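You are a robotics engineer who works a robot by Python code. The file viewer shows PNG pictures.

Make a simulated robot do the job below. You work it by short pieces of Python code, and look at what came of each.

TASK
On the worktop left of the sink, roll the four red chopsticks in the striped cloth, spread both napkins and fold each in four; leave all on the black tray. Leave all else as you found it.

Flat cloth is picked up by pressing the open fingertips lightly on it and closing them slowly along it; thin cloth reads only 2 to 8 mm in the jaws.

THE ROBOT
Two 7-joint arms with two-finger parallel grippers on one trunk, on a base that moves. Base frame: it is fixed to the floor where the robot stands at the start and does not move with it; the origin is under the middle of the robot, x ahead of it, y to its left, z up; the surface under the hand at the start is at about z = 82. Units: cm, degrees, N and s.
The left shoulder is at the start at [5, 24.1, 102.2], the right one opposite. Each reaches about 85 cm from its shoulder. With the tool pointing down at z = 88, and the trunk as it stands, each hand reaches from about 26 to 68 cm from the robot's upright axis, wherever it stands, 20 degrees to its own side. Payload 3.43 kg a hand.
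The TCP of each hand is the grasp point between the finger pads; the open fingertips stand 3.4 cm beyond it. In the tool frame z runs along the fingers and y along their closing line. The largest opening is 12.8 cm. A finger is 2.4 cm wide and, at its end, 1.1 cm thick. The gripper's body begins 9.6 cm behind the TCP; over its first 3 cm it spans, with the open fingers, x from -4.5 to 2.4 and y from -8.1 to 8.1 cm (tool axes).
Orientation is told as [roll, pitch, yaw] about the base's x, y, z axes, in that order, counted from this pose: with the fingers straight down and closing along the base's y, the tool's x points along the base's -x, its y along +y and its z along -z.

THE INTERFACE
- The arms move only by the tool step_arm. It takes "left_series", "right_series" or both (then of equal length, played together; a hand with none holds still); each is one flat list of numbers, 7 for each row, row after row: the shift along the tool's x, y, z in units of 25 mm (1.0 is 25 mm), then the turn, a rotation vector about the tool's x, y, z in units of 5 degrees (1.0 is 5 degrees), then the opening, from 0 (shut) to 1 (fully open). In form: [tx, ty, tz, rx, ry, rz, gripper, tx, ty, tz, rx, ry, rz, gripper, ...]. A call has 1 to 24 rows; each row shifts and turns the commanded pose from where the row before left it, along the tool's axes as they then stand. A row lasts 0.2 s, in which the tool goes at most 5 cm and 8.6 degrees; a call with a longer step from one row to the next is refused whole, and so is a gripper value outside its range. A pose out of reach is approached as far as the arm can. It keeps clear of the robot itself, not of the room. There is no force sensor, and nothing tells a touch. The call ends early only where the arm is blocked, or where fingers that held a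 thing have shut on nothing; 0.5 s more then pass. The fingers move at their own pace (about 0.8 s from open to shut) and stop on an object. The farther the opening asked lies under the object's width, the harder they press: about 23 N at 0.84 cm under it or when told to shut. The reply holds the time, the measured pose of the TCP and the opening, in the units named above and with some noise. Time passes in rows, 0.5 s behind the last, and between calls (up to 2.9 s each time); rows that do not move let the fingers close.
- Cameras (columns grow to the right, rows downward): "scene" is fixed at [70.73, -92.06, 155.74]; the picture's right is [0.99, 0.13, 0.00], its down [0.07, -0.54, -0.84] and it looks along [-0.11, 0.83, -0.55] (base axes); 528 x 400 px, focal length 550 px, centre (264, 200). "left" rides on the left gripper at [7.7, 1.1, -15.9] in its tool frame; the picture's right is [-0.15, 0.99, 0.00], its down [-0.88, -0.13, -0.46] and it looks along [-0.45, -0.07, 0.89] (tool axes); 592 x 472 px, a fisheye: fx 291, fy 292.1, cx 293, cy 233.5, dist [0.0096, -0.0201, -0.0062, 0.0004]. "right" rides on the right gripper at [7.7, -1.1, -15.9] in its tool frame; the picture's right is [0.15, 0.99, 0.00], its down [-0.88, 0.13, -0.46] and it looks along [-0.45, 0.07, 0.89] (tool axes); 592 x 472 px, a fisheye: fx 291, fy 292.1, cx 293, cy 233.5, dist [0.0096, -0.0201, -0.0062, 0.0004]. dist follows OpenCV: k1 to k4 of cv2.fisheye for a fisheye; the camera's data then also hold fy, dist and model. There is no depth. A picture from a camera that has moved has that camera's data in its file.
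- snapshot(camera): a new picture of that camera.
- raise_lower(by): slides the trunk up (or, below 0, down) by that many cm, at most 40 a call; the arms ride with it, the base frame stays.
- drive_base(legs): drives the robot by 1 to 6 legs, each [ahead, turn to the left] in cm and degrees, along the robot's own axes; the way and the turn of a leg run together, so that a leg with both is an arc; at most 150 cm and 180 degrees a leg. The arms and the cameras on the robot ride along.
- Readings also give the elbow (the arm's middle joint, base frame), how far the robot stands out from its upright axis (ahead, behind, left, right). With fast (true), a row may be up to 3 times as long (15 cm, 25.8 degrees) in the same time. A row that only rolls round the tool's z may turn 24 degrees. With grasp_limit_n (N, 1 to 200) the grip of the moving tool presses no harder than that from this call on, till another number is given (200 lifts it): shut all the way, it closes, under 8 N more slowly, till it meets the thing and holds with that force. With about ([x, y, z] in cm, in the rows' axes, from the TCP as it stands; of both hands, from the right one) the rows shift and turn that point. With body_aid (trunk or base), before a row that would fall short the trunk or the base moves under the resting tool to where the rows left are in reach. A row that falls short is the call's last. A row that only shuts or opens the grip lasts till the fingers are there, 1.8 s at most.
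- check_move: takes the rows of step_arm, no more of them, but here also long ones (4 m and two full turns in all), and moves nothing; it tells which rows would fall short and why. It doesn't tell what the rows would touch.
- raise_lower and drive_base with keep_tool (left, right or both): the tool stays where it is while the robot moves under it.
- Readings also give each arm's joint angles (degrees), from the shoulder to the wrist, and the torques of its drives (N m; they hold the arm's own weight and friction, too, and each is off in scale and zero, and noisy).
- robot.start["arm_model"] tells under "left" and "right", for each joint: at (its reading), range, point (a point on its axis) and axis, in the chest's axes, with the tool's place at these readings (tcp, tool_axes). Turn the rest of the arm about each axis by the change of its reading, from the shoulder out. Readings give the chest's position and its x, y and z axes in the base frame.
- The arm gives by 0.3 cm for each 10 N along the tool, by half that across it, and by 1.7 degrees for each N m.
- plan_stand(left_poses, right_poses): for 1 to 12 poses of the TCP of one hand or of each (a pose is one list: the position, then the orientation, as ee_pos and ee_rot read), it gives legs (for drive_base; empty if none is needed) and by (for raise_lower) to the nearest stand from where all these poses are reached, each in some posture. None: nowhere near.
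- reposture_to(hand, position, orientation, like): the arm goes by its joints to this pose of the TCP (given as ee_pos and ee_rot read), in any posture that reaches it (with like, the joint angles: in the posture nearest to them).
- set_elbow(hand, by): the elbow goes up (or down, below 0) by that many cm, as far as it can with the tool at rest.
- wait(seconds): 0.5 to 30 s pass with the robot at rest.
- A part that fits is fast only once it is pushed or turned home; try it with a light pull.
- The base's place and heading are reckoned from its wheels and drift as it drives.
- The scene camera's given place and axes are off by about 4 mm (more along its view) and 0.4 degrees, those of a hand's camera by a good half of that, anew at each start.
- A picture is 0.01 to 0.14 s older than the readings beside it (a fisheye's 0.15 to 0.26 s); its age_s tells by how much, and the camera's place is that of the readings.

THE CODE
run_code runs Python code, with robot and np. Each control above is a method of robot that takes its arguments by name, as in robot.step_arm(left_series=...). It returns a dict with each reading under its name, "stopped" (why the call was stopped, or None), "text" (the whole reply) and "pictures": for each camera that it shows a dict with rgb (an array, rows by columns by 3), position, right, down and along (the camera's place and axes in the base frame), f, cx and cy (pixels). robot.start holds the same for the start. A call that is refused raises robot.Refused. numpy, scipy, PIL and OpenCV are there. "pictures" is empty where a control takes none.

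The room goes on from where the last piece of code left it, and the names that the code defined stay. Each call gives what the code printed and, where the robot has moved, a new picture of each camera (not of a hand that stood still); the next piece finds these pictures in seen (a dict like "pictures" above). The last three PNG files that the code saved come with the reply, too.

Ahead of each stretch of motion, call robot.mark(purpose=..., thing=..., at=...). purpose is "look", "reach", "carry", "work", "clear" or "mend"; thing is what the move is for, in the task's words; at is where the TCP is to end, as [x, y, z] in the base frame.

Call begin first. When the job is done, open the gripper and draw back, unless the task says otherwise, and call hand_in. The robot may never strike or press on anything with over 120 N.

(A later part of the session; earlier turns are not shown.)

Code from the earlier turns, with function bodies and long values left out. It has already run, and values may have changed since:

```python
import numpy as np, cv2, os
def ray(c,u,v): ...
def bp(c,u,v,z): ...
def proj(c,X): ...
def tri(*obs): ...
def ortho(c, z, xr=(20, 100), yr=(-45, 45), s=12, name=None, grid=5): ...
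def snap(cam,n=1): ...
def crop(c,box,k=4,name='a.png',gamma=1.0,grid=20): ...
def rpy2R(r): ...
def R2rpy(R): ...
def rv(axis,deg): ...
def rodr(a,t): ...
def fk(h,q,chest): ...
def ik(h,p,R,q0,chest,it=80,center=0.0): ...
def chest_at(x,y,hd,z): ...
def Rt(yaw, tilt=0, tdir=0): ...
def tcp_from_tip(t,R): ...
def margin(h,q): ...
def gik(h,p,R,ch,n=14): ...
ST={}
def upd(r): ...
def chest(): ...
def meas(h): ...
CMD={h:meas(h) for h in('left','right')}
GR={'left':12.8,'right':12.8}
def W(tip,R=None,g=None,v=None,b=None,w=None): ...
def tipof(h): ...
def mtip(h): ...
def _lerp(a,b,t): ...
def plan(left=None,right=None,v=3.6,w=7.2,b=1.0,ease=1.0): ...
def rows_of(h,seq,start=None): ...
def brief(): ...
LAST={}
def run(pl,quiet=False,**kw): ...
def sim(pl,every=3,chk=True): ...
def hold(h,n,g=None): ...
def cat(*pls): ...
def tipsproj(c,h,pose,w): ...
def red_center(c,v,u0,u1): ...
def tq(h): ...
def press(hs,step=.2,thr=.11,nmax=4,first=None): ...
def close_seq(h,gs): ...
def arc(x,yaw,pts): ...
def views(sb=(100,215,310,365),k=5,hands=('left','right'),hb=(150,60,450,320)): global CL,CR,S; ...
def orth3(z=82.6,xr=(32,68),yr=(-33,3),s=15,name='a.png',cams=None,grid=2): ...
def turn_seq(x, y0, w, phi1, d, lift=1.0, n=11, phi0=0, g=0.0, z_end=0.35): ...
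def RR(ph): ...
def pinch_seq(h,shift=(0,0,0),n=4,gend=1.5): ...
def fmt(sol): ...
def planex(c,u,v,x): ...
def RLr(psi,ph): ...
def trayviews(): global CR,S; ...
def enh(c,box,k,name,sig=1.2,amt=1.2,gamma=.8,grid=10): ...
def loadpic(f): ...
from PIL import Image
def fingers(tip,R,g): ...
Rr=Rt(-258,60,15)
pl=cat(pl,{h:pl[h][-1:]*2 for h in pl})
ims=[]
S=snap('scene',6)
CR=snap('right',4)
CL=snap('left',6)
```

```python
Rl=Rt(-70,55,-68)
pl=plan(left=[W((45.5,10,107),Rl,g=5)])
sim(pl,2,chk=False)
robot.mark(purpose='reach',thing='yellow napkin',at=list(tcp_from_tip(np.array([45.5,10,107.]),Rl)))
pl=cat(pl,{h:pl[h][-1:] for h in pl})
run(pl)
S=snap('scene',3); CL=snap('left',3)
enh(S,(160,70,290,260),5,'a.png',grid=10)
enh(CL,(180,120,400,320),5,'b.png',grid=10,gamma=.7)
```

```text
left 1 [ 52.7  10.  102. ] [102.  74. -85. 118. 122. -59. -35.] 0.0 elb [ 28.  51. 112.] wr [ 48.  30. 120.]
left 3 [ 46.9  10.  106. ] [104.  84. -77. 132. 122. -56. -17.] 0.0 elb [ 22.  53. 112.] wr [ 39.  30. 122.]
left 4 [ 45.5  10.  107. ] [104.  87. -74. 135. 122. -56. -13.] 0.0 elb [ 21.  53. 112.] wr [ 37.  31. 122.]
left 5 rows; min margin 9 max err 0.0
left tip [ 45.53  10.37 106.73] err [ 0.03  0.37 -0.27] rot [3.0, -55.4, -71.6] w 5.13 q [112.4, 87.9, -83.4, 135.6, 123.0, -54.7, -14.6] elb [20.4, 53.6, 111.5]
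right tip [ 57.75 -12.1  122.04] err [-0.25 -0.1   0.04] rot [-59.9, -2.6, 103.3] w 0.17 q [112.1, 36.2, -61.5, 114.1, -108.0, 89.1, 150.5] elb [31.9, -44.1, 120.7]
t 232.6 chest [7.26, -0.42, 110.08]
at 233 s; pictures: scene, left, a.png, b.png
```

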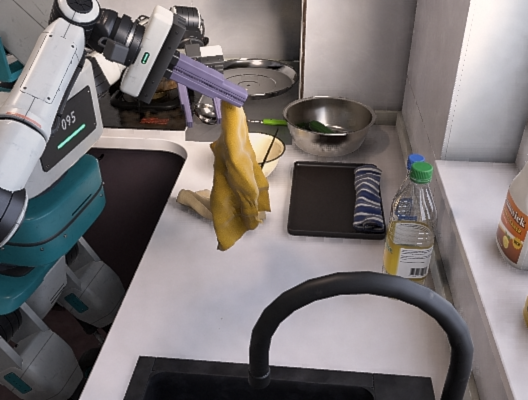

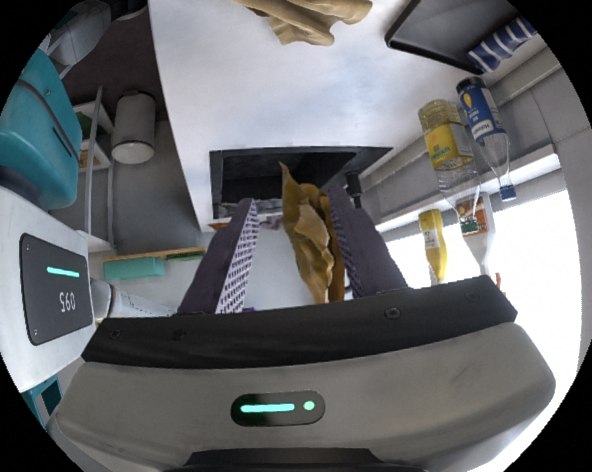

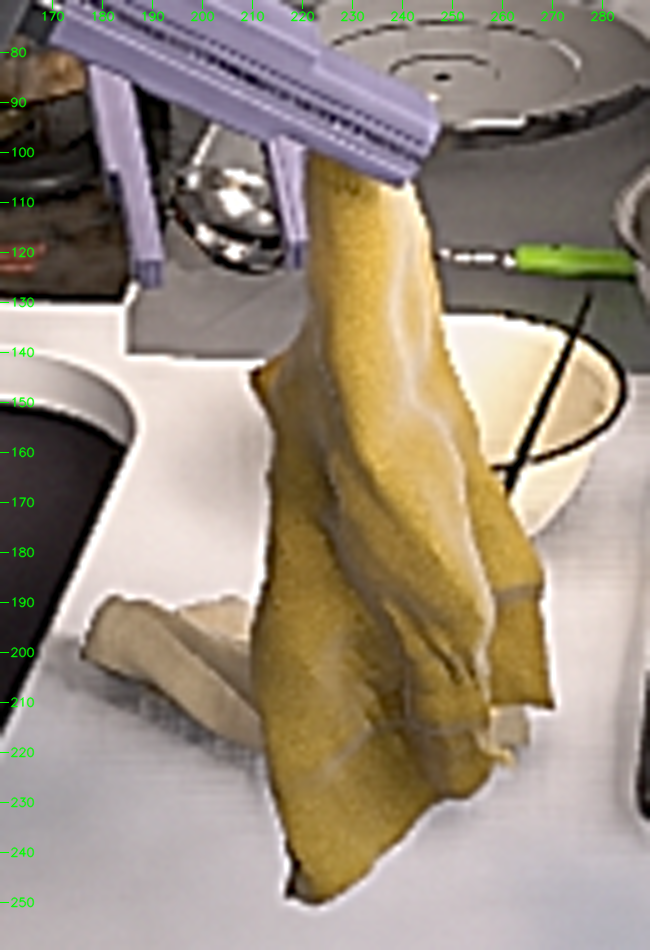

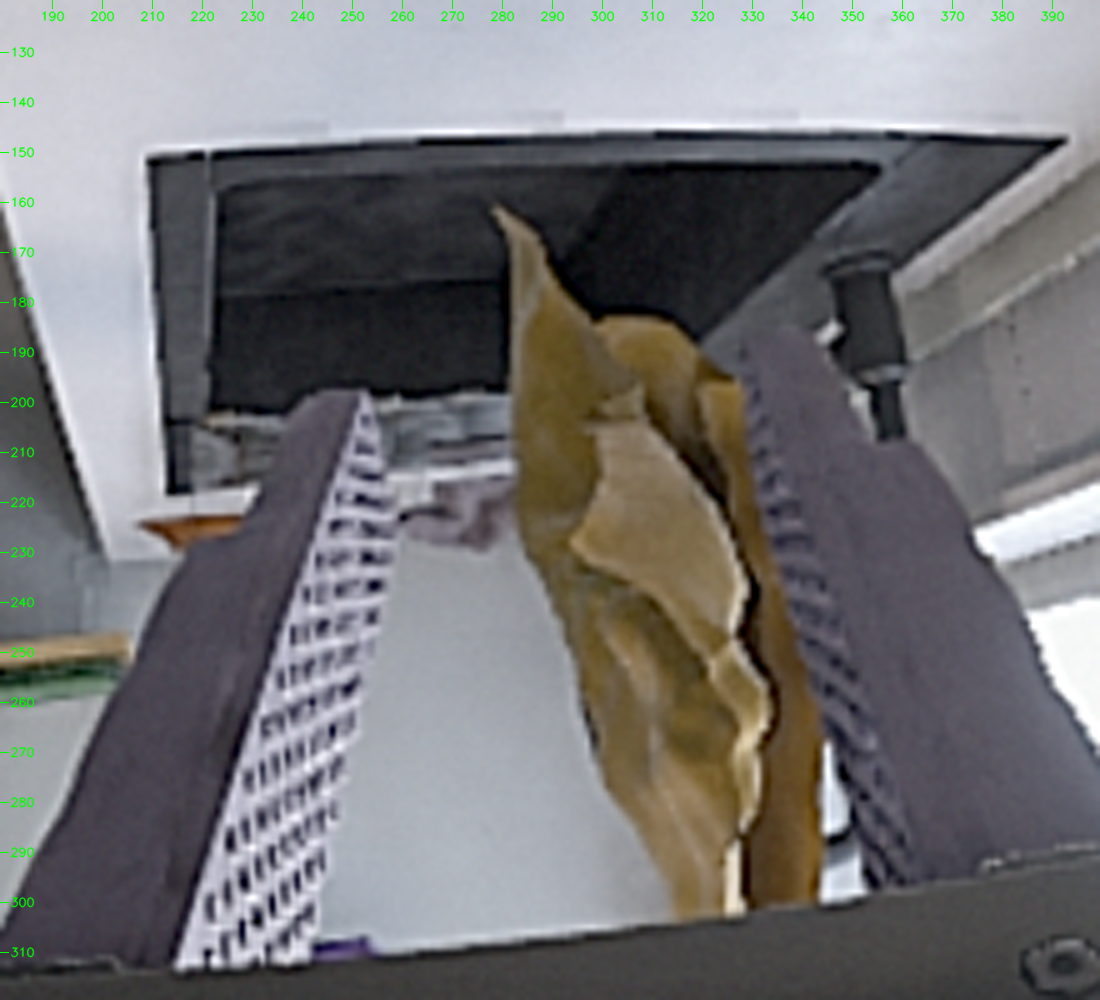

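```python
S=snap('scene',6); CL=snap('left',6)
P,e=tri((S,210,144.5),(CL,294,228)); print('corner',P,e)
print('bottom',tri((S,216.5,249),(CL,278,160)))
im=enh(S,(190,100,260,200),9,None,grid=10)
cols=[(255,0,0),(0,255,255),(0,0,255),(255,0,255),(255,255,255)]
for (u,v),col in zip([(294,228),(321,250),(298,204),(329,236),(333,262)],cols):
    pts=[]
    for y in(6,4,2,0,-2,-4):
        o,d=np.array(CL['position']),ray(CL,u,v); d=d[1] if isinstance(d,tuple) else d
        Q=o+d*(y-o[1])/d[1]; uv=(proj(S,Q)-[190,100]+.5)*9; pts.append(Q.round(1))
        cv2.circle(im,tuple(uv.astype(int)),3,col,1); cv2.putText(im,str(y),tuple((uv+[4,0]).astype(int)),0,.35,col,1)
    print((u,v),pts)
Image.fromarray(im).save('a.png')
```

```text
corner [ 48.09   0.99 106.71] [np.float64(0.11356132532281196), np.float64(0.11356132532282302)]
bottom (array([ 51.73, -13.59,  92.77]), [np.float64(0.13309343054250042), np.float64(0.13309343054249362)])
(294, 228) [array([ 46.6,   6. , 107.5]), array([ 47.3,   4. , 107.2]), array([ 47.9,   2. , 106.9]), array([ 48.5,   0. , 106.6]), array([ 49.2,  -2. , 106.2]), array([ 49.8,  -4. , 105.9])]
(321, 250) [array([ 48.8,   6. , 109.7]), array([ 49.6,   4. , 109.6]), array([ 50.4,   2. , 109.4]), array([ 51.2,   0. , 109.3]), array([ 52. ,  -2. , 109.2]), array([ 52.8,  -4. , 109. ])]
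(298, 204) [array([ 47.3,   6. , 105.4]), array([ 48. ,   4. , 104.9]), array([ 48.7,   2. , 104.4]), array([ 49.4,   0. , 103.9]), array([ 50.1,  -2. , 103.4]), array([ 50.8,  -4. , 102.9])]
(329, 236) [array([ 49.8,   6. , 108.6]), array([ 50.7,   4. , 108.3]), array([ 51.6,   2. , 108.1]), array([ 52.4,   0. , 107.9]), array([ 53.3,  -2. , 107.6]), array([ 54.2,  -4. , 107.4])]
(333, 262) [array([ 49.7,   6. , 110.9]), array([ 50.6,   4. , 110.9]), array([ 51.5,   2. , 110.8]), array([ 52.4,   0. , 110.8]), array([ 53.3,  -2. , 110.8]), array([ 54.2,  -4. , 110.7])]
at 233 s; pictures: a.png
```

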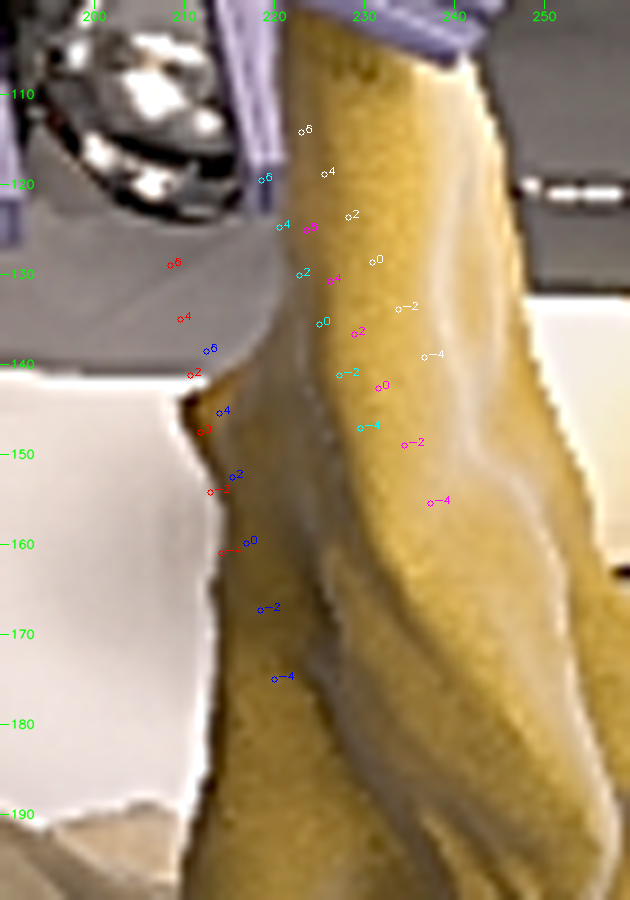

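```python
Rl=Rt(-45,52,-45)
tgt=np.array([50.8,-0.5,105.6])-[0,.35,-.28]
pl=plan(left=[W((46.0,4.0,107.3),Rl,g=5.6,v=2.8),W(tgt,Rl,g=5.4,v=2.0)])
sim(pl,2,chk=True)
robot.mark(purpose='reach',thing='yellow napkin',at=list(tcp_from_tip(tgt,Rl)))
pl=cat(pl,{h:pl[h][-1:] for h in pl})
run(pl)
S=snap('scene',2); CL=snap('left',2)
enh(S,(160,70,290,260),5,'a.png',grid=10)
enh(CL,(180,120,400,320),5,'b.png',grid=10,gamma=.7)
```

```text
left 1 [ 45.7   7.4 107.1] [113.  80. -78. 142. 106. -55.  16.] 0.0 elb [ 24.  52. 113.] wr [ 34.  26. 123.]
left 3 [ 46.3   4.  107.2] [115.  65. -76. 142.  89. -64.  50.] 2.46 elb [ 31.  49. 117.] wr [ 33.  20. 125.]
left 5 [ 48.8   1.2 106.5] [112.  56. -78. 141.  80. -66.  56.] 0.0 elb [ 34.  46. 118.] wr [ 34.  16. 123.]
left 7 [ 50.8  -0.9 105.9] [109.  51. -78. 137.  76. -66.  56.] 0.0 elb [ 37.  44. 117.] wr [ 36.  14. 122.]
left 8 rows; min margin 2 max err 2.46
left hand would fall short: row 3, 4 (row 3: joint 4 at its end (1 is at the shoulder); short by 0.7 cm and 3.0 degrees; another posture of the arm reaches the last pose; with body_aid the robot looks for a place from which the rows are in reach)
left tip [ 45.9    6.73 106.99] err [-4.9   7.58  1.11] rot [0.6, -53.5, -54.9] w 5.44 q [122.3, 77.3, -87.0, 143.9, 100.8, -54.4, 26.4] elb [24.8, 52.0, 114.9]
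right tip [ 57.74 -12.09 122.04] err [-0.26 -0.09  0.04] rot [-59.9, -2.6, 103.4] w 0.17 q [112.0, 36.2, -61.5, 114.1, -108.0, 89.1, 150.5] elb [31.9, -44.0, 120.8]
t 234.1 chest [7.25, -0.43, 110.1]
at 234 s; pictures: scene, left, a.png, b.png
```

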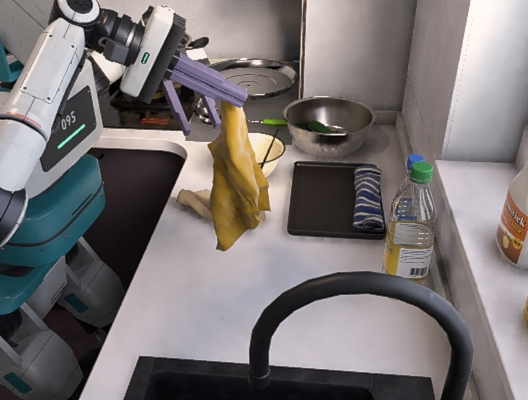

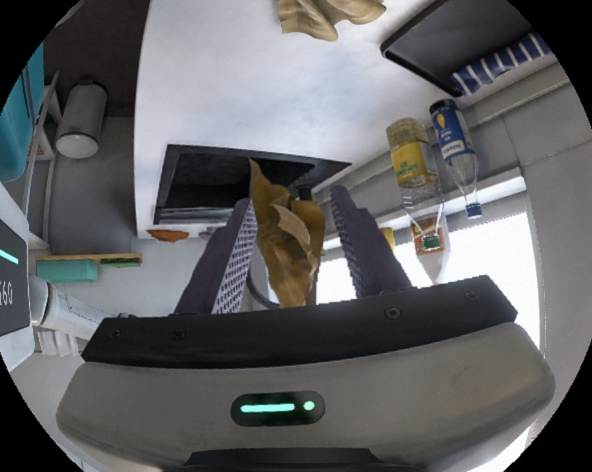

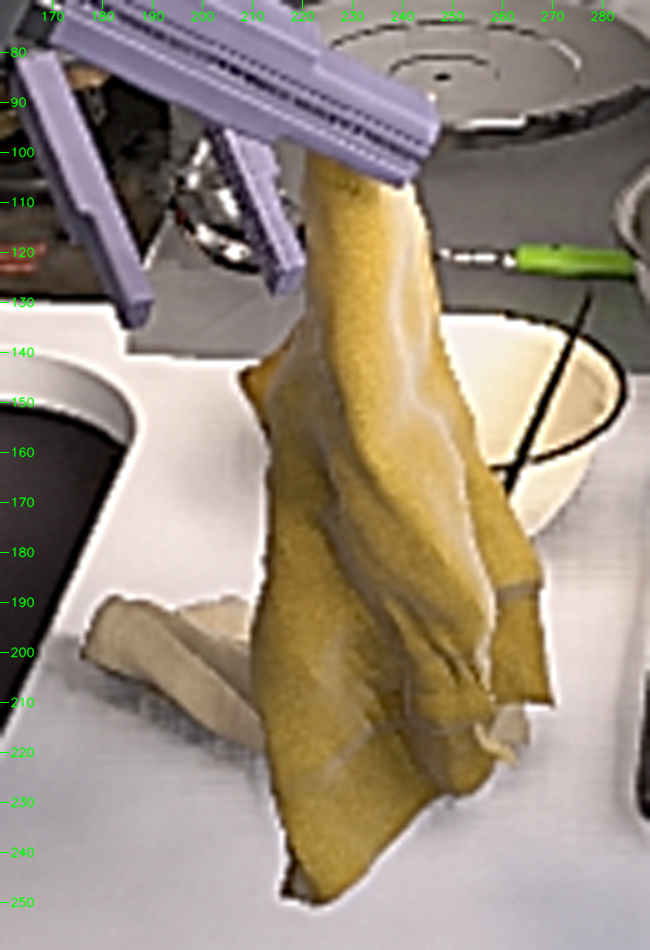

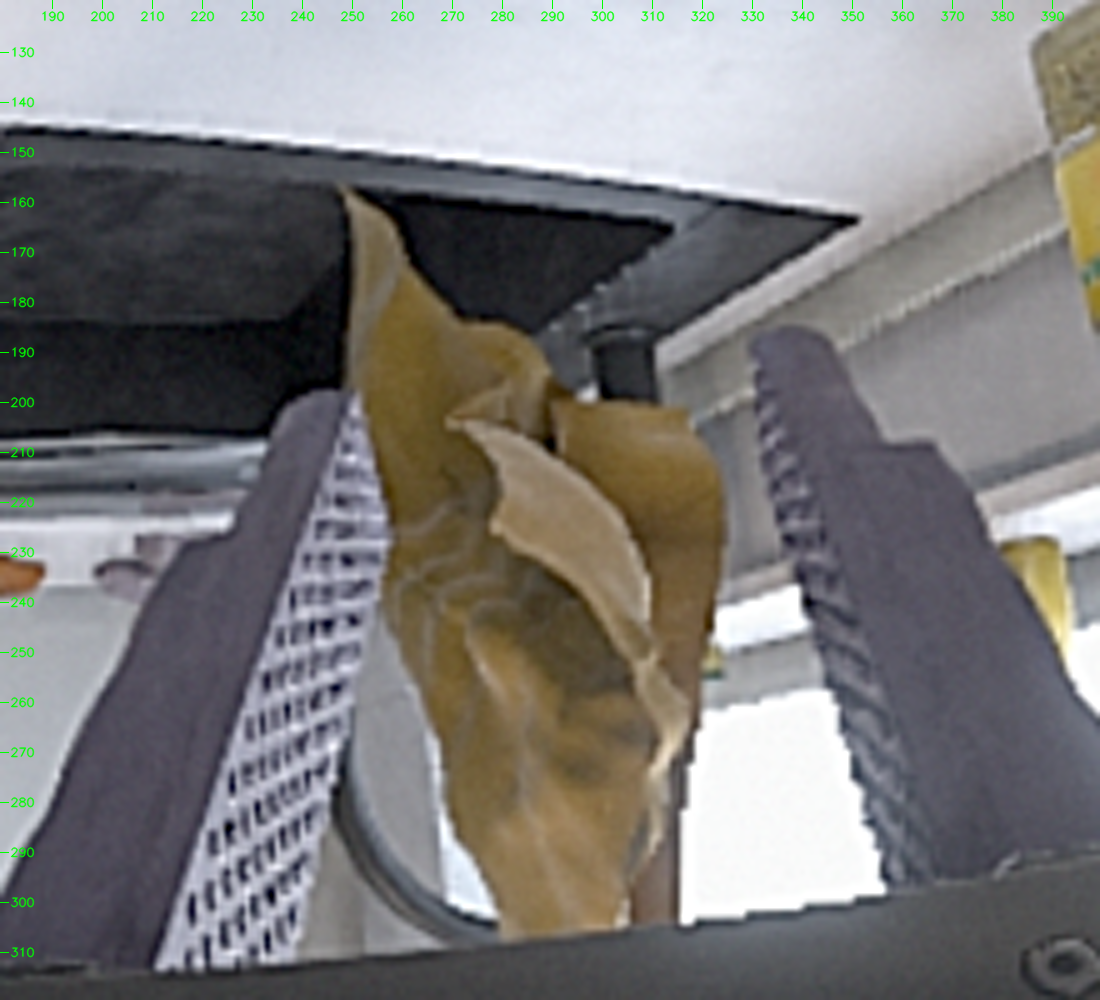

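```python
print(LAST['r']['text'][-700:])
print(tri((S,208,144.5),(CL,278,225)))
print(tri((S,213.5,156),(CL,269,204)))
```

```text
ached as far as the arm can: row 3 (row 3: joint 4 at its end (1 is at the shoulder); short by 0.7 cm and 3.0 degrees)
right_ee_pos: [54.9, -12.85, 123.74]
right_ee_rot: [-59.9, -2.6, 103.4]
right_grip_width: 0.17
right_joint angles: [112.0, 36.2, -61.5, 114.1, -108.0, 89.1, 150.5]
right_joint torques: [12.72, -0.79, 6.56, -3.39, -0.76, -0.55, -0.09]
right_elbow: [31.9, -44.0, 120.8]
left joints allow a turn about the tool's z of: [200.0, -140.0]
trunk travel left (down, up): [-27.3, 12.9]
robot x, y, heading: [6.85, -0.21, -5.7]
stands out: [52.0, 28.0, 60.0, 48.0]
chest position: [7.25, -0.43, 110.1]
chest axes: [[0.9952, -0.0975, -0.0001], [0.0975, 0.9952, 0.0001], [0.0001, -0.0001, 1.0]]
(array([ 47.71,   0.62, 106.87]), [np.float64(0.03948898910705896), np.float64(0.03948898910706311)])
(array([ 48.27,  -0.4 , 104.66]), [np.float64(0.6255708578518917), np.float64(0.6255708578518976)])
at 234 s; pictures: none, as the robot has not moved
```

```python
def resync(h,sag=None):
    p,R=meas(h); sag=np.array(sag if sag is not None else ([0,.33,-.28] if h=='left' else [-.2,-.06,.04]))
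    CMD[h]=(p-sag,R); GR[h]=ST[h+'_grip_width']
_run_old=run
def run(pl,quiet=False,**kw):
    N=len(next(iter(pl.values()))); nc=int(np.ceil(N/24)); cut=np.linspace(0,N,nc+1).round().astype(int)
    for a,b_ in zip(cut[:-1],cut[1:]):
        r=upd(robot.step_arm(**{h+'_series':rows_of(h,s[a:b_]) for h,s in pl.items()},**kw)); LAST['r']=r
        for h,s in pl.items():
            CMD[h]=(tcp_from_tip(s[b_-1][0],s[b_-1][1]),s[b_-1][1]); GR[h]=s[b_-1][2]
        if r['stopped'] or 'as far as the arm can' in r['text']:
            print('STOPPED',r['stopped'],'|',[l for l in r['text'].splitlines() if 'far as' in l or 'stop' in l])
            for h in pl:
                g=GR[h]; resync(h); GR[h]=g if g==0 else GR[h]
            brief(); raise RuntimeError('stopped')
    if not quiet: brief()
    return r
def ok(pl):
    N=len(next(iter(pl.values()))); idx=np.unique(np.linspace(0,N-1,min(N,24)).round().astype(int))
    t=robot.check_move(**{h+'_series':rows_of(h,[s[i] for i in idx]) for h,s in pl.items()})['text']
    if 'every row is in reach' not in t: print(t); raise RuntimeError('not in reach')
    return pl
def rest(pl,n=1): return cat(pl,{h:pl[h][-1:]*n for h in pl})
resync('left'); GR['left']=5.44
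Rl=Rt(-48,49,-48)
tgt=np.array([50.3,-0.8,105.5])-[0,.33,-.28]
pl=plan(left=[W((47.2,2.6,107.2),Rt(-51,50,-51),g=5.44,v=2.5),W(tgt,Rl,g=5.44,v=2.0)])
sim(pl,1,chk=True)
```

```text
left 0 [ 46.2   5.4 107.3] [120.  73. -84. 142.  98. -56.  32.] 0.78 elb [ 27.  51. 116.] wr [ 34.  23. 124.]
left 1 [ 46.9   3.6 107.2] [119.  65. -82. 141.  94. -59.  39.] 0.0 elb [ 30.  49. 117.] wr [ 34.  20. 124.]
left 2 [ 47.7   2.  106.9] [117.  60. -82. 139.  91. -61.  44.] 0.0 elb [ 32.  47. 118.] wr [ 35.  18. 124.]
left 3 [ 48.8   0.7 106.5] [115.  56. -82. 137.  87. -62.  47.] 0.0 elb [ 34.  46. 118.] wr [ 35.  16. 124.]
left 4 [ 49.8  -0.5 106. ] [113.  52. -82. 135.  84. -63.  50.] 0.0 elb [ 36.  44. 119.] wr [ 36.  15. 124.]
left 5 [ 50.3  -1.1 105.8] [112.  50. -81. 134.  82. -64.  51.] 0.0 elb [ 36.  44. 118.] wr [ 37.  14. 123.]
left 6 rows; min margin 2 max err 0.78
every row is in reach
at 234 s; pictures: scene
```

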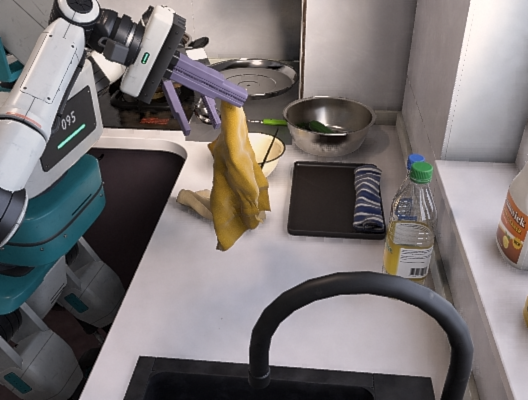

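```python
robot.mark(purpose='reach',thing='yellow napkin',at=list(tcp_from_tip(tgt,Rl)))
run(rest(pl))
S=snap('scene',2); CL=snap('left',2)
enh(S,(160,70,290,260),5,'a.png',grid=10)
enh(CL,(180,120,400,320),5,'b.png',grid=10,gamma=.7)
```

```text
left tip [ 50.28  -0.8  105.46] err [-0.02  0.33 -0.32] rot [-0.2, -48.9, -48.0] w 5.44 q [120.2, 51.5, -90.5, 134.8, 83.7, -58.0, 51.2] elb [34.8, 44.3, 120.61]
right tip [ 57.74 -12.07 122.05] err [-0.26 -0.07  0.05] rot [-59.9, -2.6, 103.4] w 0.17 q [112.0, 36.2, -61.5, 114.1, -108.0, 89.1, 150.5] elb [31.9, -44.1, 120.8]
t 235.8 chest [7.25, -0.41, 110.1]
at 236 s; pictures: scene, left, a.png, b.png
```

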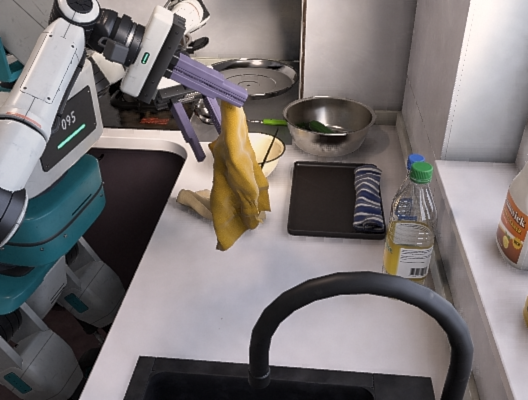

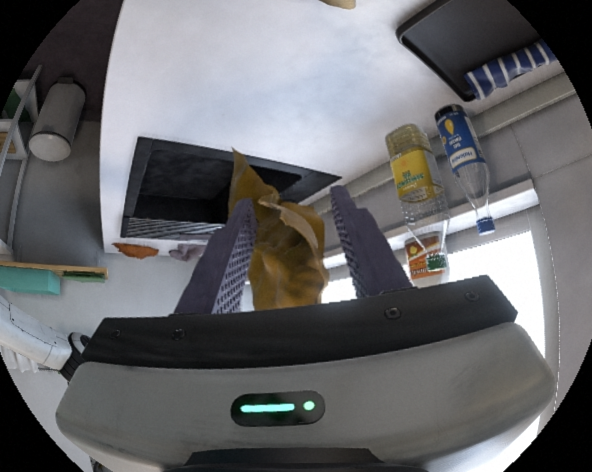

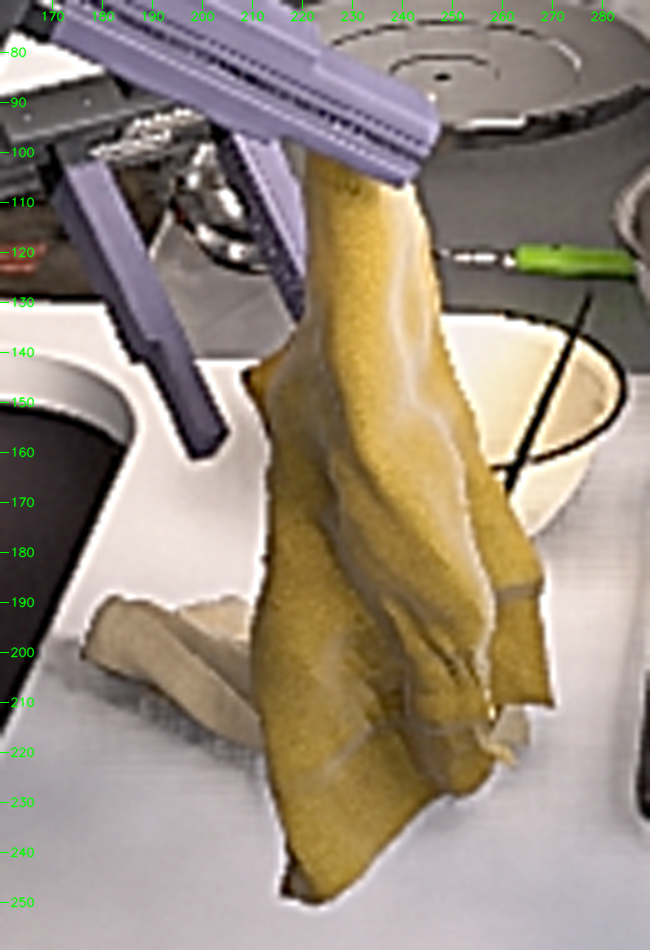

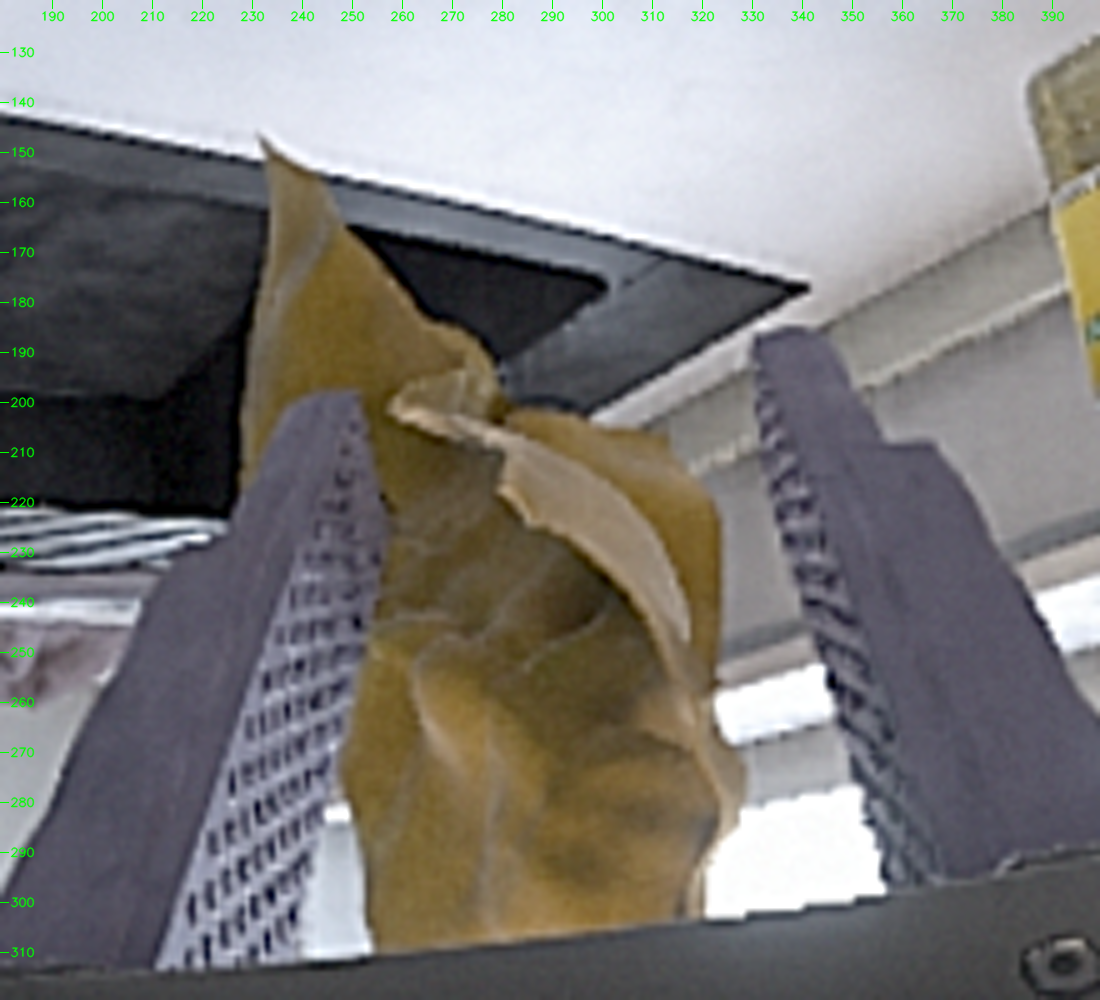

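```python
run({'left':close_seq('left',[3.8,2.2,0,0])},grasp_limit_n=15)
S=snap('scene',1); CL=snap('left',1)
enh(S,(160,70,290,260),5,'a.png',grid=10)
Rr2=Rt(-268,42,10); Rl2=Rt(-82,42,-55)
pl=plan(left=[W((58,-4,109.5),Rt(-65,46,-52)),W((68,-8,113),Rl2)],right=[W((64,-18,117),Rt(-263,50,12)),W((70.5,-27.0,111),Rr2)],v=2.6)
sim(pl,2)
for a,b in zip(pl['left'],pl['right']):
    gr=b[0]+b[1]@np.array([-1.0,0,-3.3]); print(np.linalg.norm(gr-a[0]).round(1),end=' ')
print(np.linalg.norm(tipof('right')+CMD['right'][1]@np.array([-1.0,0,-3.3])-tipof('left')))
```

```text
left tip [ 50.27  -0.81 105.58] err [-0.03  0.32 -0.2 ] rot [-0.2, -49.0, -48.0] w 0.19 q [120.3, 51.5, -90.3, 134.7, 83.9, -58.1, 51.2] elb [34.7, 44.3, 120.6]
right tip [ 57.74 -12.08 122.05] err [-0.26 -0.08  0.05] rot [-59.9, -2.6, 103.4] w 0.17 q [112.0, 36.2, -61.5, 114.1, -108.0, 89.1, 150.5] elb [31.9, -44.1, 120.8]
t 238.9 chest [7.25, -0.42, 110.1]
left 1 [ 53.2  -2.2 107.2] [116.  47. -86. 126.  87. -60.  38.] 0.0 elb [ 37.  42. 120.] wr [ 40.  13. 125.]
left 3 [ 57.1  -3.7 109.1] [113.  42. -82. 113.  92. -63.  21.] 0.0 elb [ 39.  40. 120.] wr [ 45.  12. 128.]
left 5 [ 61.1  -5.2 110.6] [110.  35. -80. 100.  94. -67.   6.] 0.0 elb [ 41.  37. 120.] wr [ 50.  10. 130.]
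left 7 [ 65.   -6.8 112. ] [109.  28. -77.  86.  96. -70.  -9.] 0.0 elb [ 42.  33. 120.] wr [ 54.   8. 132.]
left 9 [ 68.  -8. 113.] [108.  21. -75.  73.  96. -73. -20.] 0.0 elb [ 43.  30. 120.] wr [ 58.   7. 133.]
left 10 rows; min margin 13 max err 0.0
right 1 [ 60.3 -14.3 120.1] [ 112.   38.  -66.  110. -106.   86.  147.] 0.0 elb [ 31. -45. 120.] wr [ 38. -20. 135.]
right 3 [ 63.3 -17.3 117.6] [ 112.   40.  -70.  103. -103.   84.  142.] 0.0 elb [ 31. -45. 120.] wr [ 43. -22. 134.]
right 5 [ 66.  -20.8 115.2] [ 111.   41.  -74.   97. -101.   81.  137.] 0.0 elb [ 31. -46. 119.] wr [ 46. -25. 133.]
right 7 [ 68.6 -24.3 112.8] [110.  42. -77.  90. -99.  79. 131.] 0.0 elb [ 31. -46. 119.] wr [ 50. -28. 132.]
right 9 [ 70.5 -27.  111. ] [109.  42. -79.  84. -98.  77. 126.] 0.0 elb [ 31. -46. 118.] wr [ 53. -30. 131.]
right 10 rows; min margin 23 max err 0.0
every row is in reach
20.7 19.3 18.2 17.3 16.8 16.7 16.9 17.3 18.0 18.4 21.360749186626524
at 239 s; pictures: scene, left, a.png
```

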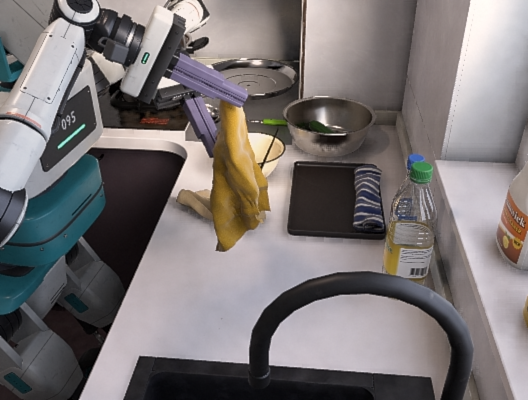

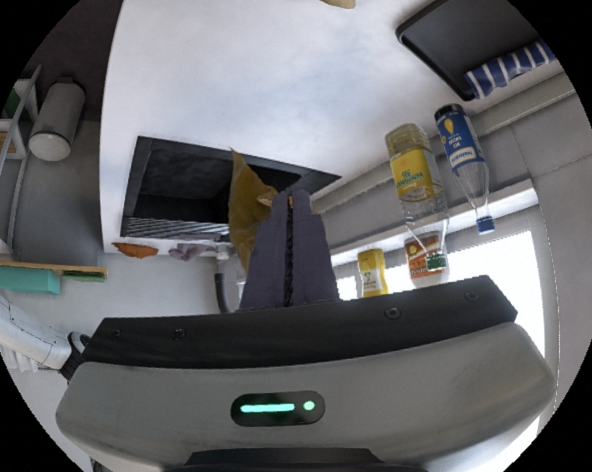

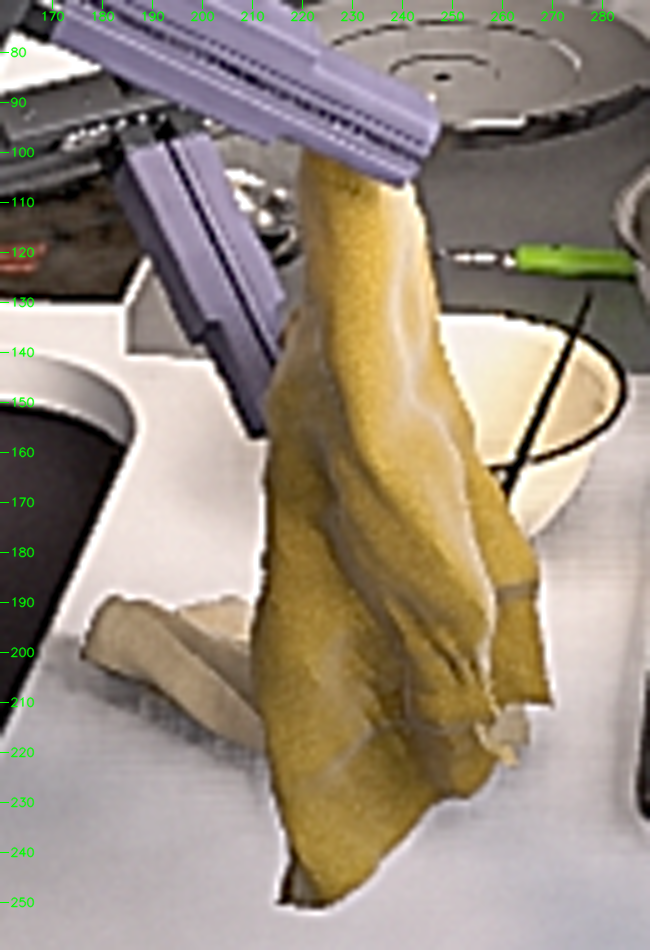

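```python
pl=plan(left=[W((58,-2.0,109.5),Rt(-65,46,-52)),W((68,-6.2,113),Rl2)],right=[W((64,-19.5,117.5),Rt(-263,50,12)),W((70.5,-27.8,111),Rr2)],v=2.6)
print([np.linalg.norm(b[0]+b[1]@np.array([-1.0,0,-3.3])-a[0]).round(1) for a,b in zip(pl['left'],pl['right'])])
ok(pl)
robot.mark(purpose='work',thing='yellow napkin',at=list(tcp_from_tip(pl['right'][-1][0],Rr2)))
run(rest(pl,2))
```

```text
[np.float64(21.0), np.float64(20.4), np.float64(20.0), np.float64(20.0), np.float64(19.9), np.float64(19.8), np.float64(19.8), np.float64(20.1), np.float64(20.6), np.float64(21.0)]
left tip [ 67.94  -5.92 112.68] err [-0.06  0.28 -0.32] rot [22.0, -36.8, -89.2] w 0.19 q [114.9, 25.8, -86.4, 75.7, 105.9, -67.0, -22.3] elb [41.7, 32.2, 122.3]
right tip [ 70.26 -27.86 111.01] err [-0.24 -0.06  0.01] rot [-42.0, -5.3, 94.1] w 0.17 q [101.1, 41.7, -67.4, 84.8, -103.9, 83.0, 124.5] elb [31.6, -46.4, 115.6]
t 241.4 chest [7.24, -0.41, 110.13]
at 242 s; pictures: scene, right, left
```

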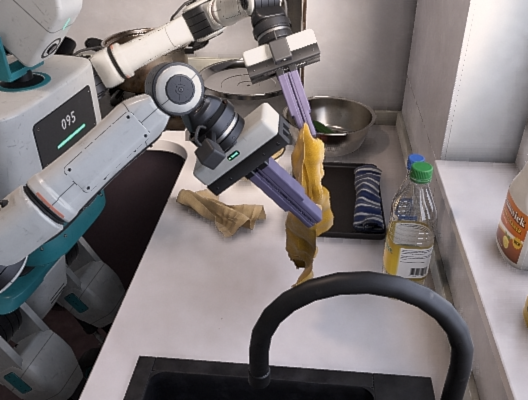

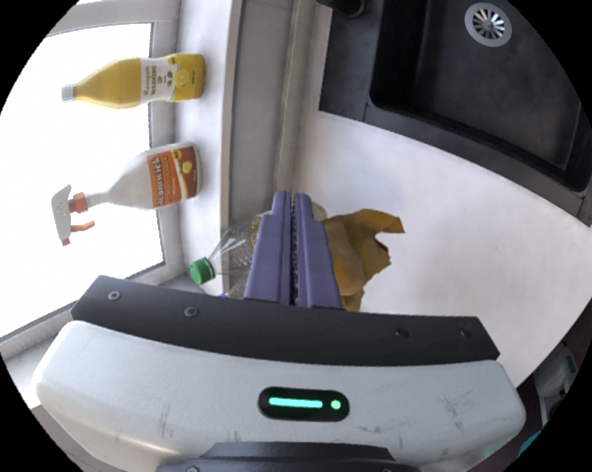

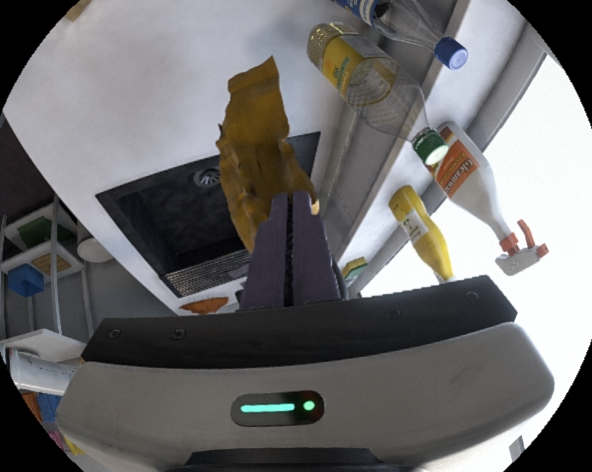

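```python
S=snap('scene',3); CL=snap('left',2); CR=snap('right',2)
enh(S,(220,100,400,330),4,'a.png',grid=20)
Image.fromarray(np.hstack([enh(CL,(100,60,450,320),2.5,None,grid=20),enh(CR,(200,60,550,320),2.5,None,grid=20)])).save('b.png')
```

```text
at 245 s; pictures: a.png, b.png
```

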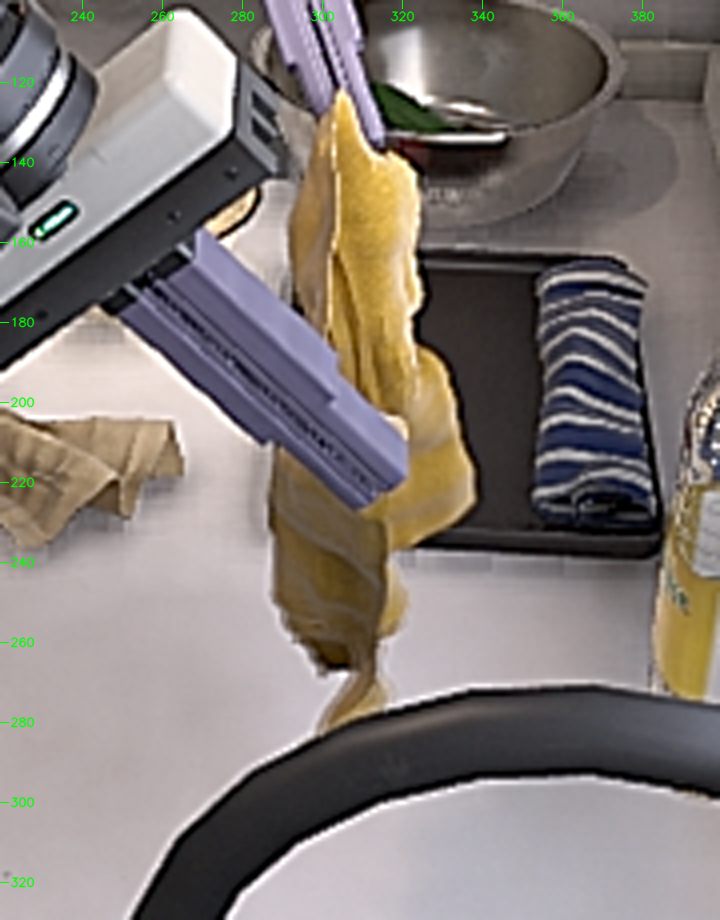

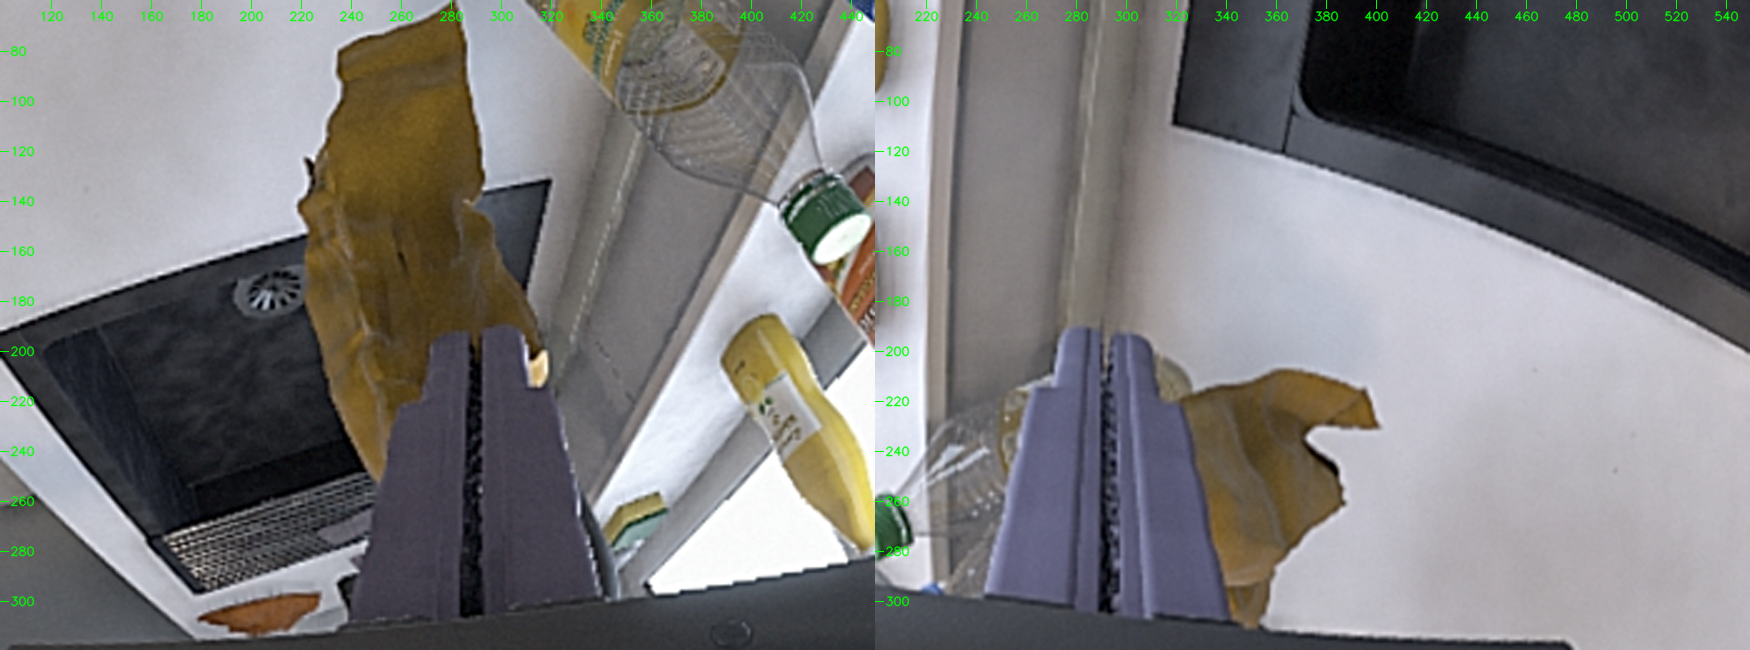

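```python
S=snap('scene',4); CL=snap('left',4); CR=snap('right',4)
print('RB',tri((CR,401,230),(CL,222,123)), tri((CR,401,230),(CL,222,123),(S,299,283)))
print('LB',tri((CL,284,64),(CR,353,312)))
for P in(tri((CR,401,230),(CL,222,123))[0],): print(proj(S,P))
for z in(86,88,90,92,94):
    P=bp(CL,284,64,z); print(z,P.round(1),proj(S,P).round(),proj(CR,P).round())
enh(CL,(190,45,340,230),6,'a.png',grid=10,gamma=.55)
enh(CR,(300,190,420,320),7,'b.png',grid=10,gamma=.6)
enh(S,(275,110,350,295),6,'c.png',grid=10,gamma=.8)
```

```text
RB (array([ 68.18, -18.04,  87.62]), [np.float64(0.08422255861267736), np.float64(0.08422255861268343)]) (array([ 67.75, -17.61,  88.74]), [np.float64(0.9515206969501782), np.float64(0.437753562517201), np.float64(0.9142966266968202)])
LB (array([71.17, -4.52, 94.86]), [np.float64(2.673651764570818), np.float64(2.6736517645708306)])
[303.35 294.05]
86 [ 78.1 -10.   86. ] [358. 276.] [341. 239.]
88 [77.2 -8.8 88. ] [354. 264.] [338. 251.]
90 [76.3 -7.7 90. ] [350. 252.] [334. 264.]
92 [75.4 -6.5 92. ] [346. 239.] [330. 277.]
94 [74.5 -5.4 94. ] [342. 227.] [325. 290.]
at 245 s; pictures: a.png, b.png, c.png
```

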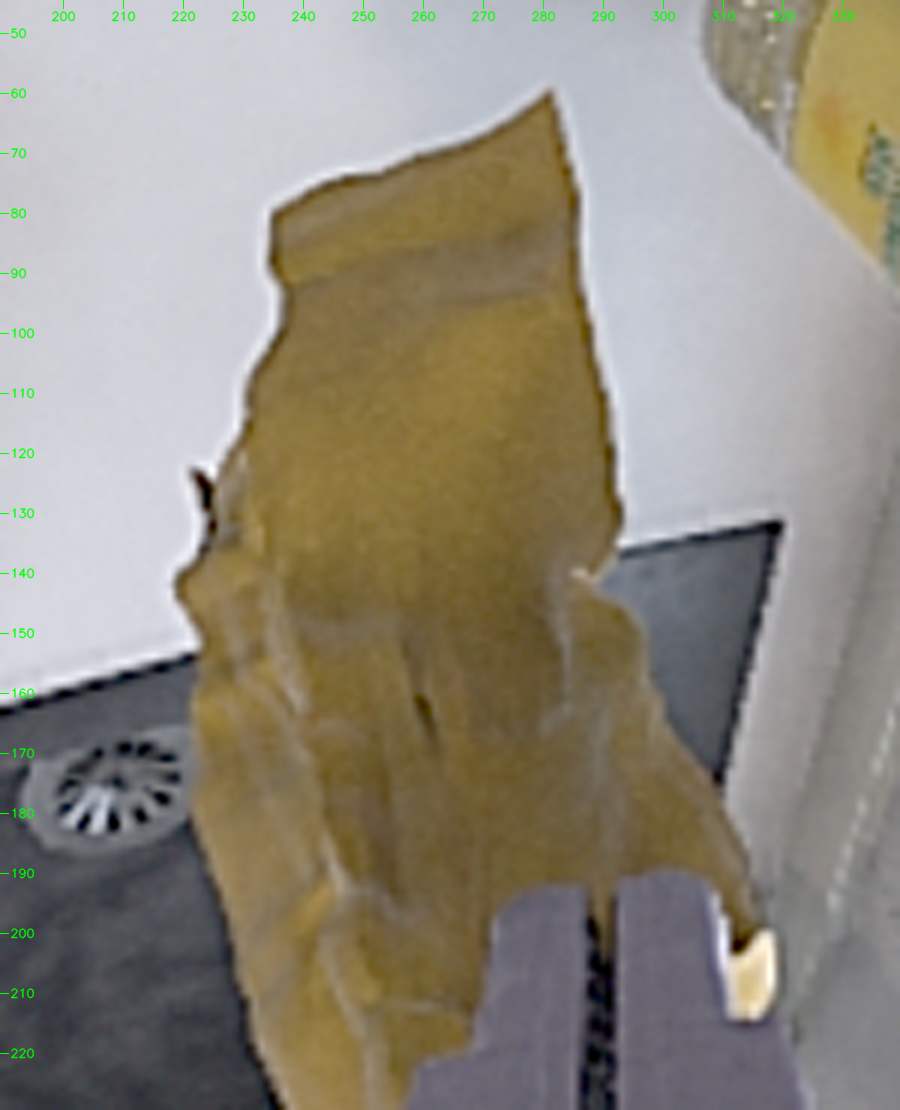

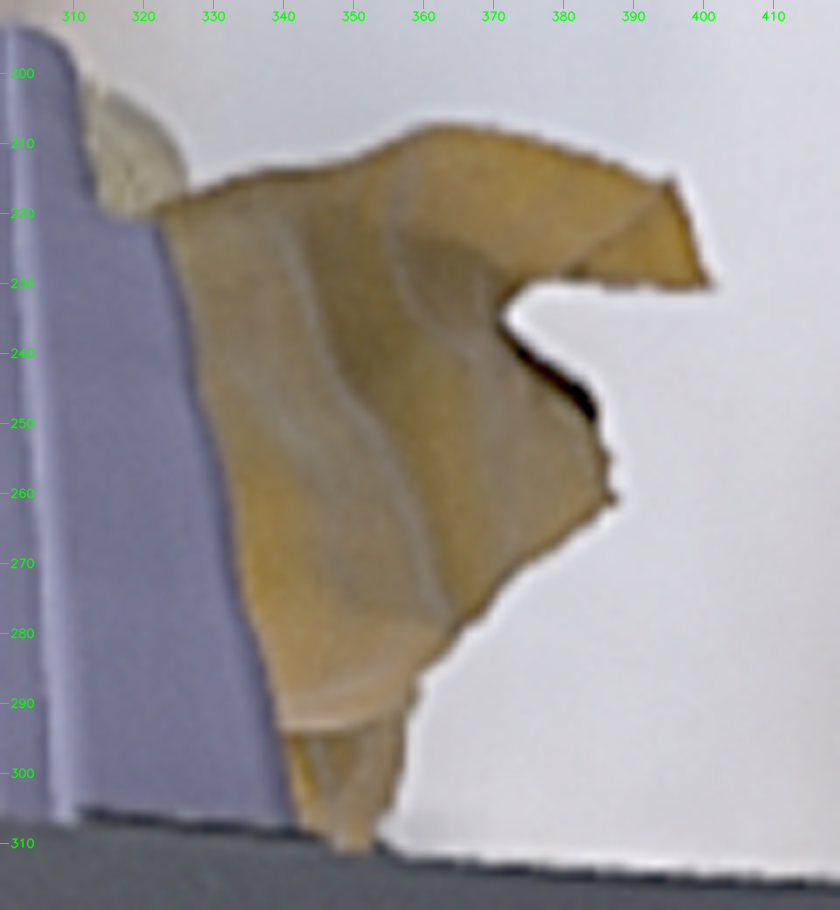

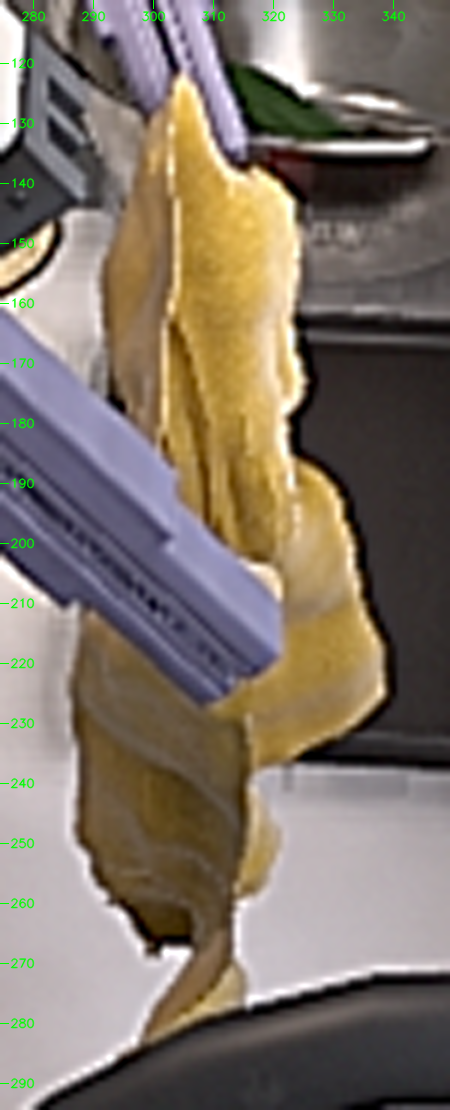

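```python
pl=plan(left=[W((73,-6.6,107.5),Rt(-82,42,-50),v=2.6),W((64,-6.8,103),Rt(-80,40,-52),v=3.0),W((53,-6.9,92.5),Rt(-76,37,-52),v=3.0),W((47.5,-6.9,86),Rt(-73,35,-52),v=2.6),W((44.5,-6.9,84.2),Rt(-72,35,-52),v=2.0)],
        right=[W((75,-29.6,107),Rt(-270,38,5)),W((66,-29.8,102),Rt(-273,33,5)),W((54.5,-30,91),Rt(-278,22,5)),W((48.3,-30,84.6),Rt(-283,14,5)),W((45,-30,83.0),Rt(-285,10,5))])
print([np.linalg.norm(b[0]+b[1]@np.array([-1.0,0,-3.3])-a[0]).round(1) for a,b in zip(pl['left'],pl['right'])])
sim(pl,3)
```

```text
[np.float64(21.2), np.float64(21.6), np.float64(22.0), np.float64(22.2), np.float64(22.3), np.float64(22.2), np.float64(22.2), np.float64(22.2), np.float64(22.2), np.float64(22.3), np.float64(22.3), np.float64(22.3), np.float64(22.3), np.float64(22.3), np.float64(22.3), np.float64(22.3), np.float64(22.3), np.float64(22.3)]
left 2 [ 71.9  -6.5 108.4] [107.  22. -83.  71.  97. -66. -25.] 0.0 elb [ 43.  30. 119.] wr [ 61.   7. 129.]
left 5 [ 66.5  -6.7 104.3] [103.  28. -82.  89.  89. -66. -11.] 0.0 elb [ 43.  33. 117.] wr [ 56.   7. 125.]
left 8 [59.8 -6.8 99. ] [ 99.  32. -83. 106.  81. -66.   5.] 0.0 elb [ 43.  35. 115.] wr [ 49.   7. 120.]
left 11 [53.6 -6.9 93. ] [ 94.  34. -85. 120.  71. -66.  21.] 0.0 elb [ 43.  36. 112.] wr [ 44.   6. 115.]
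left 14 [48.6 -6.9 87.3] [ 87.  32. -89. 128.  59. -69.  33.] 0.0 elb [ 43.  35. 109.] wr [ 39.   5. 109.]
left 17 [44.5 -6.9 84.2] [ 82.  30. -92. 134.  51. -73.  42.] 0.0 elb [ 43.  34. 106.] wr [ 35.   5. 106.]
left 18 rows; min margin 10 max err 0.0
right 2 [ 74.  -29.3 107.6] [ 103.   37.  -76.   74. -103.   79.  121.] 0.0 elb [ 33. -44. 116.] wr [ 57. -31. 129.]
right 5 [ 68.5 -29.7 103.4] [ 103.   45.  -80.   88. -100.   80.  130.] 0.0 elb [ 30. -48. 116.] wr [ 53. -31. 126.]
right 8 [ 61.6 -29.9  97.8] [101.  54. -83. 104. -98.  81. 140.] 0.0 elb [ 27. -50. 114.] wr [ 49. -31. 121.]
right 11 [ 55.1 -30.   91.6] [ 97.  60. -86. 115. -99.  82. 148.] 0.0 elb [ 24. -52. 112.] wr [ 45. -31. 117.]
right 14 [ 49.5 -30.   85.9] [ 91.  64. -88. 122. -99.  82. 155.] 0.0 elb [ 23. -53. 110.] wr [ 42. -31. 112.]
right 17 [ 45. -30.  83.] [ 87.  66. -87. 127. -99.  84. 160.] 0.0 elb [ 21. -54. 109.] wr [ 40. -30. 110.]
right 18 rows; min margin 12 max err 0.0
every row is in reach
at 245 s; pictures: scene
```

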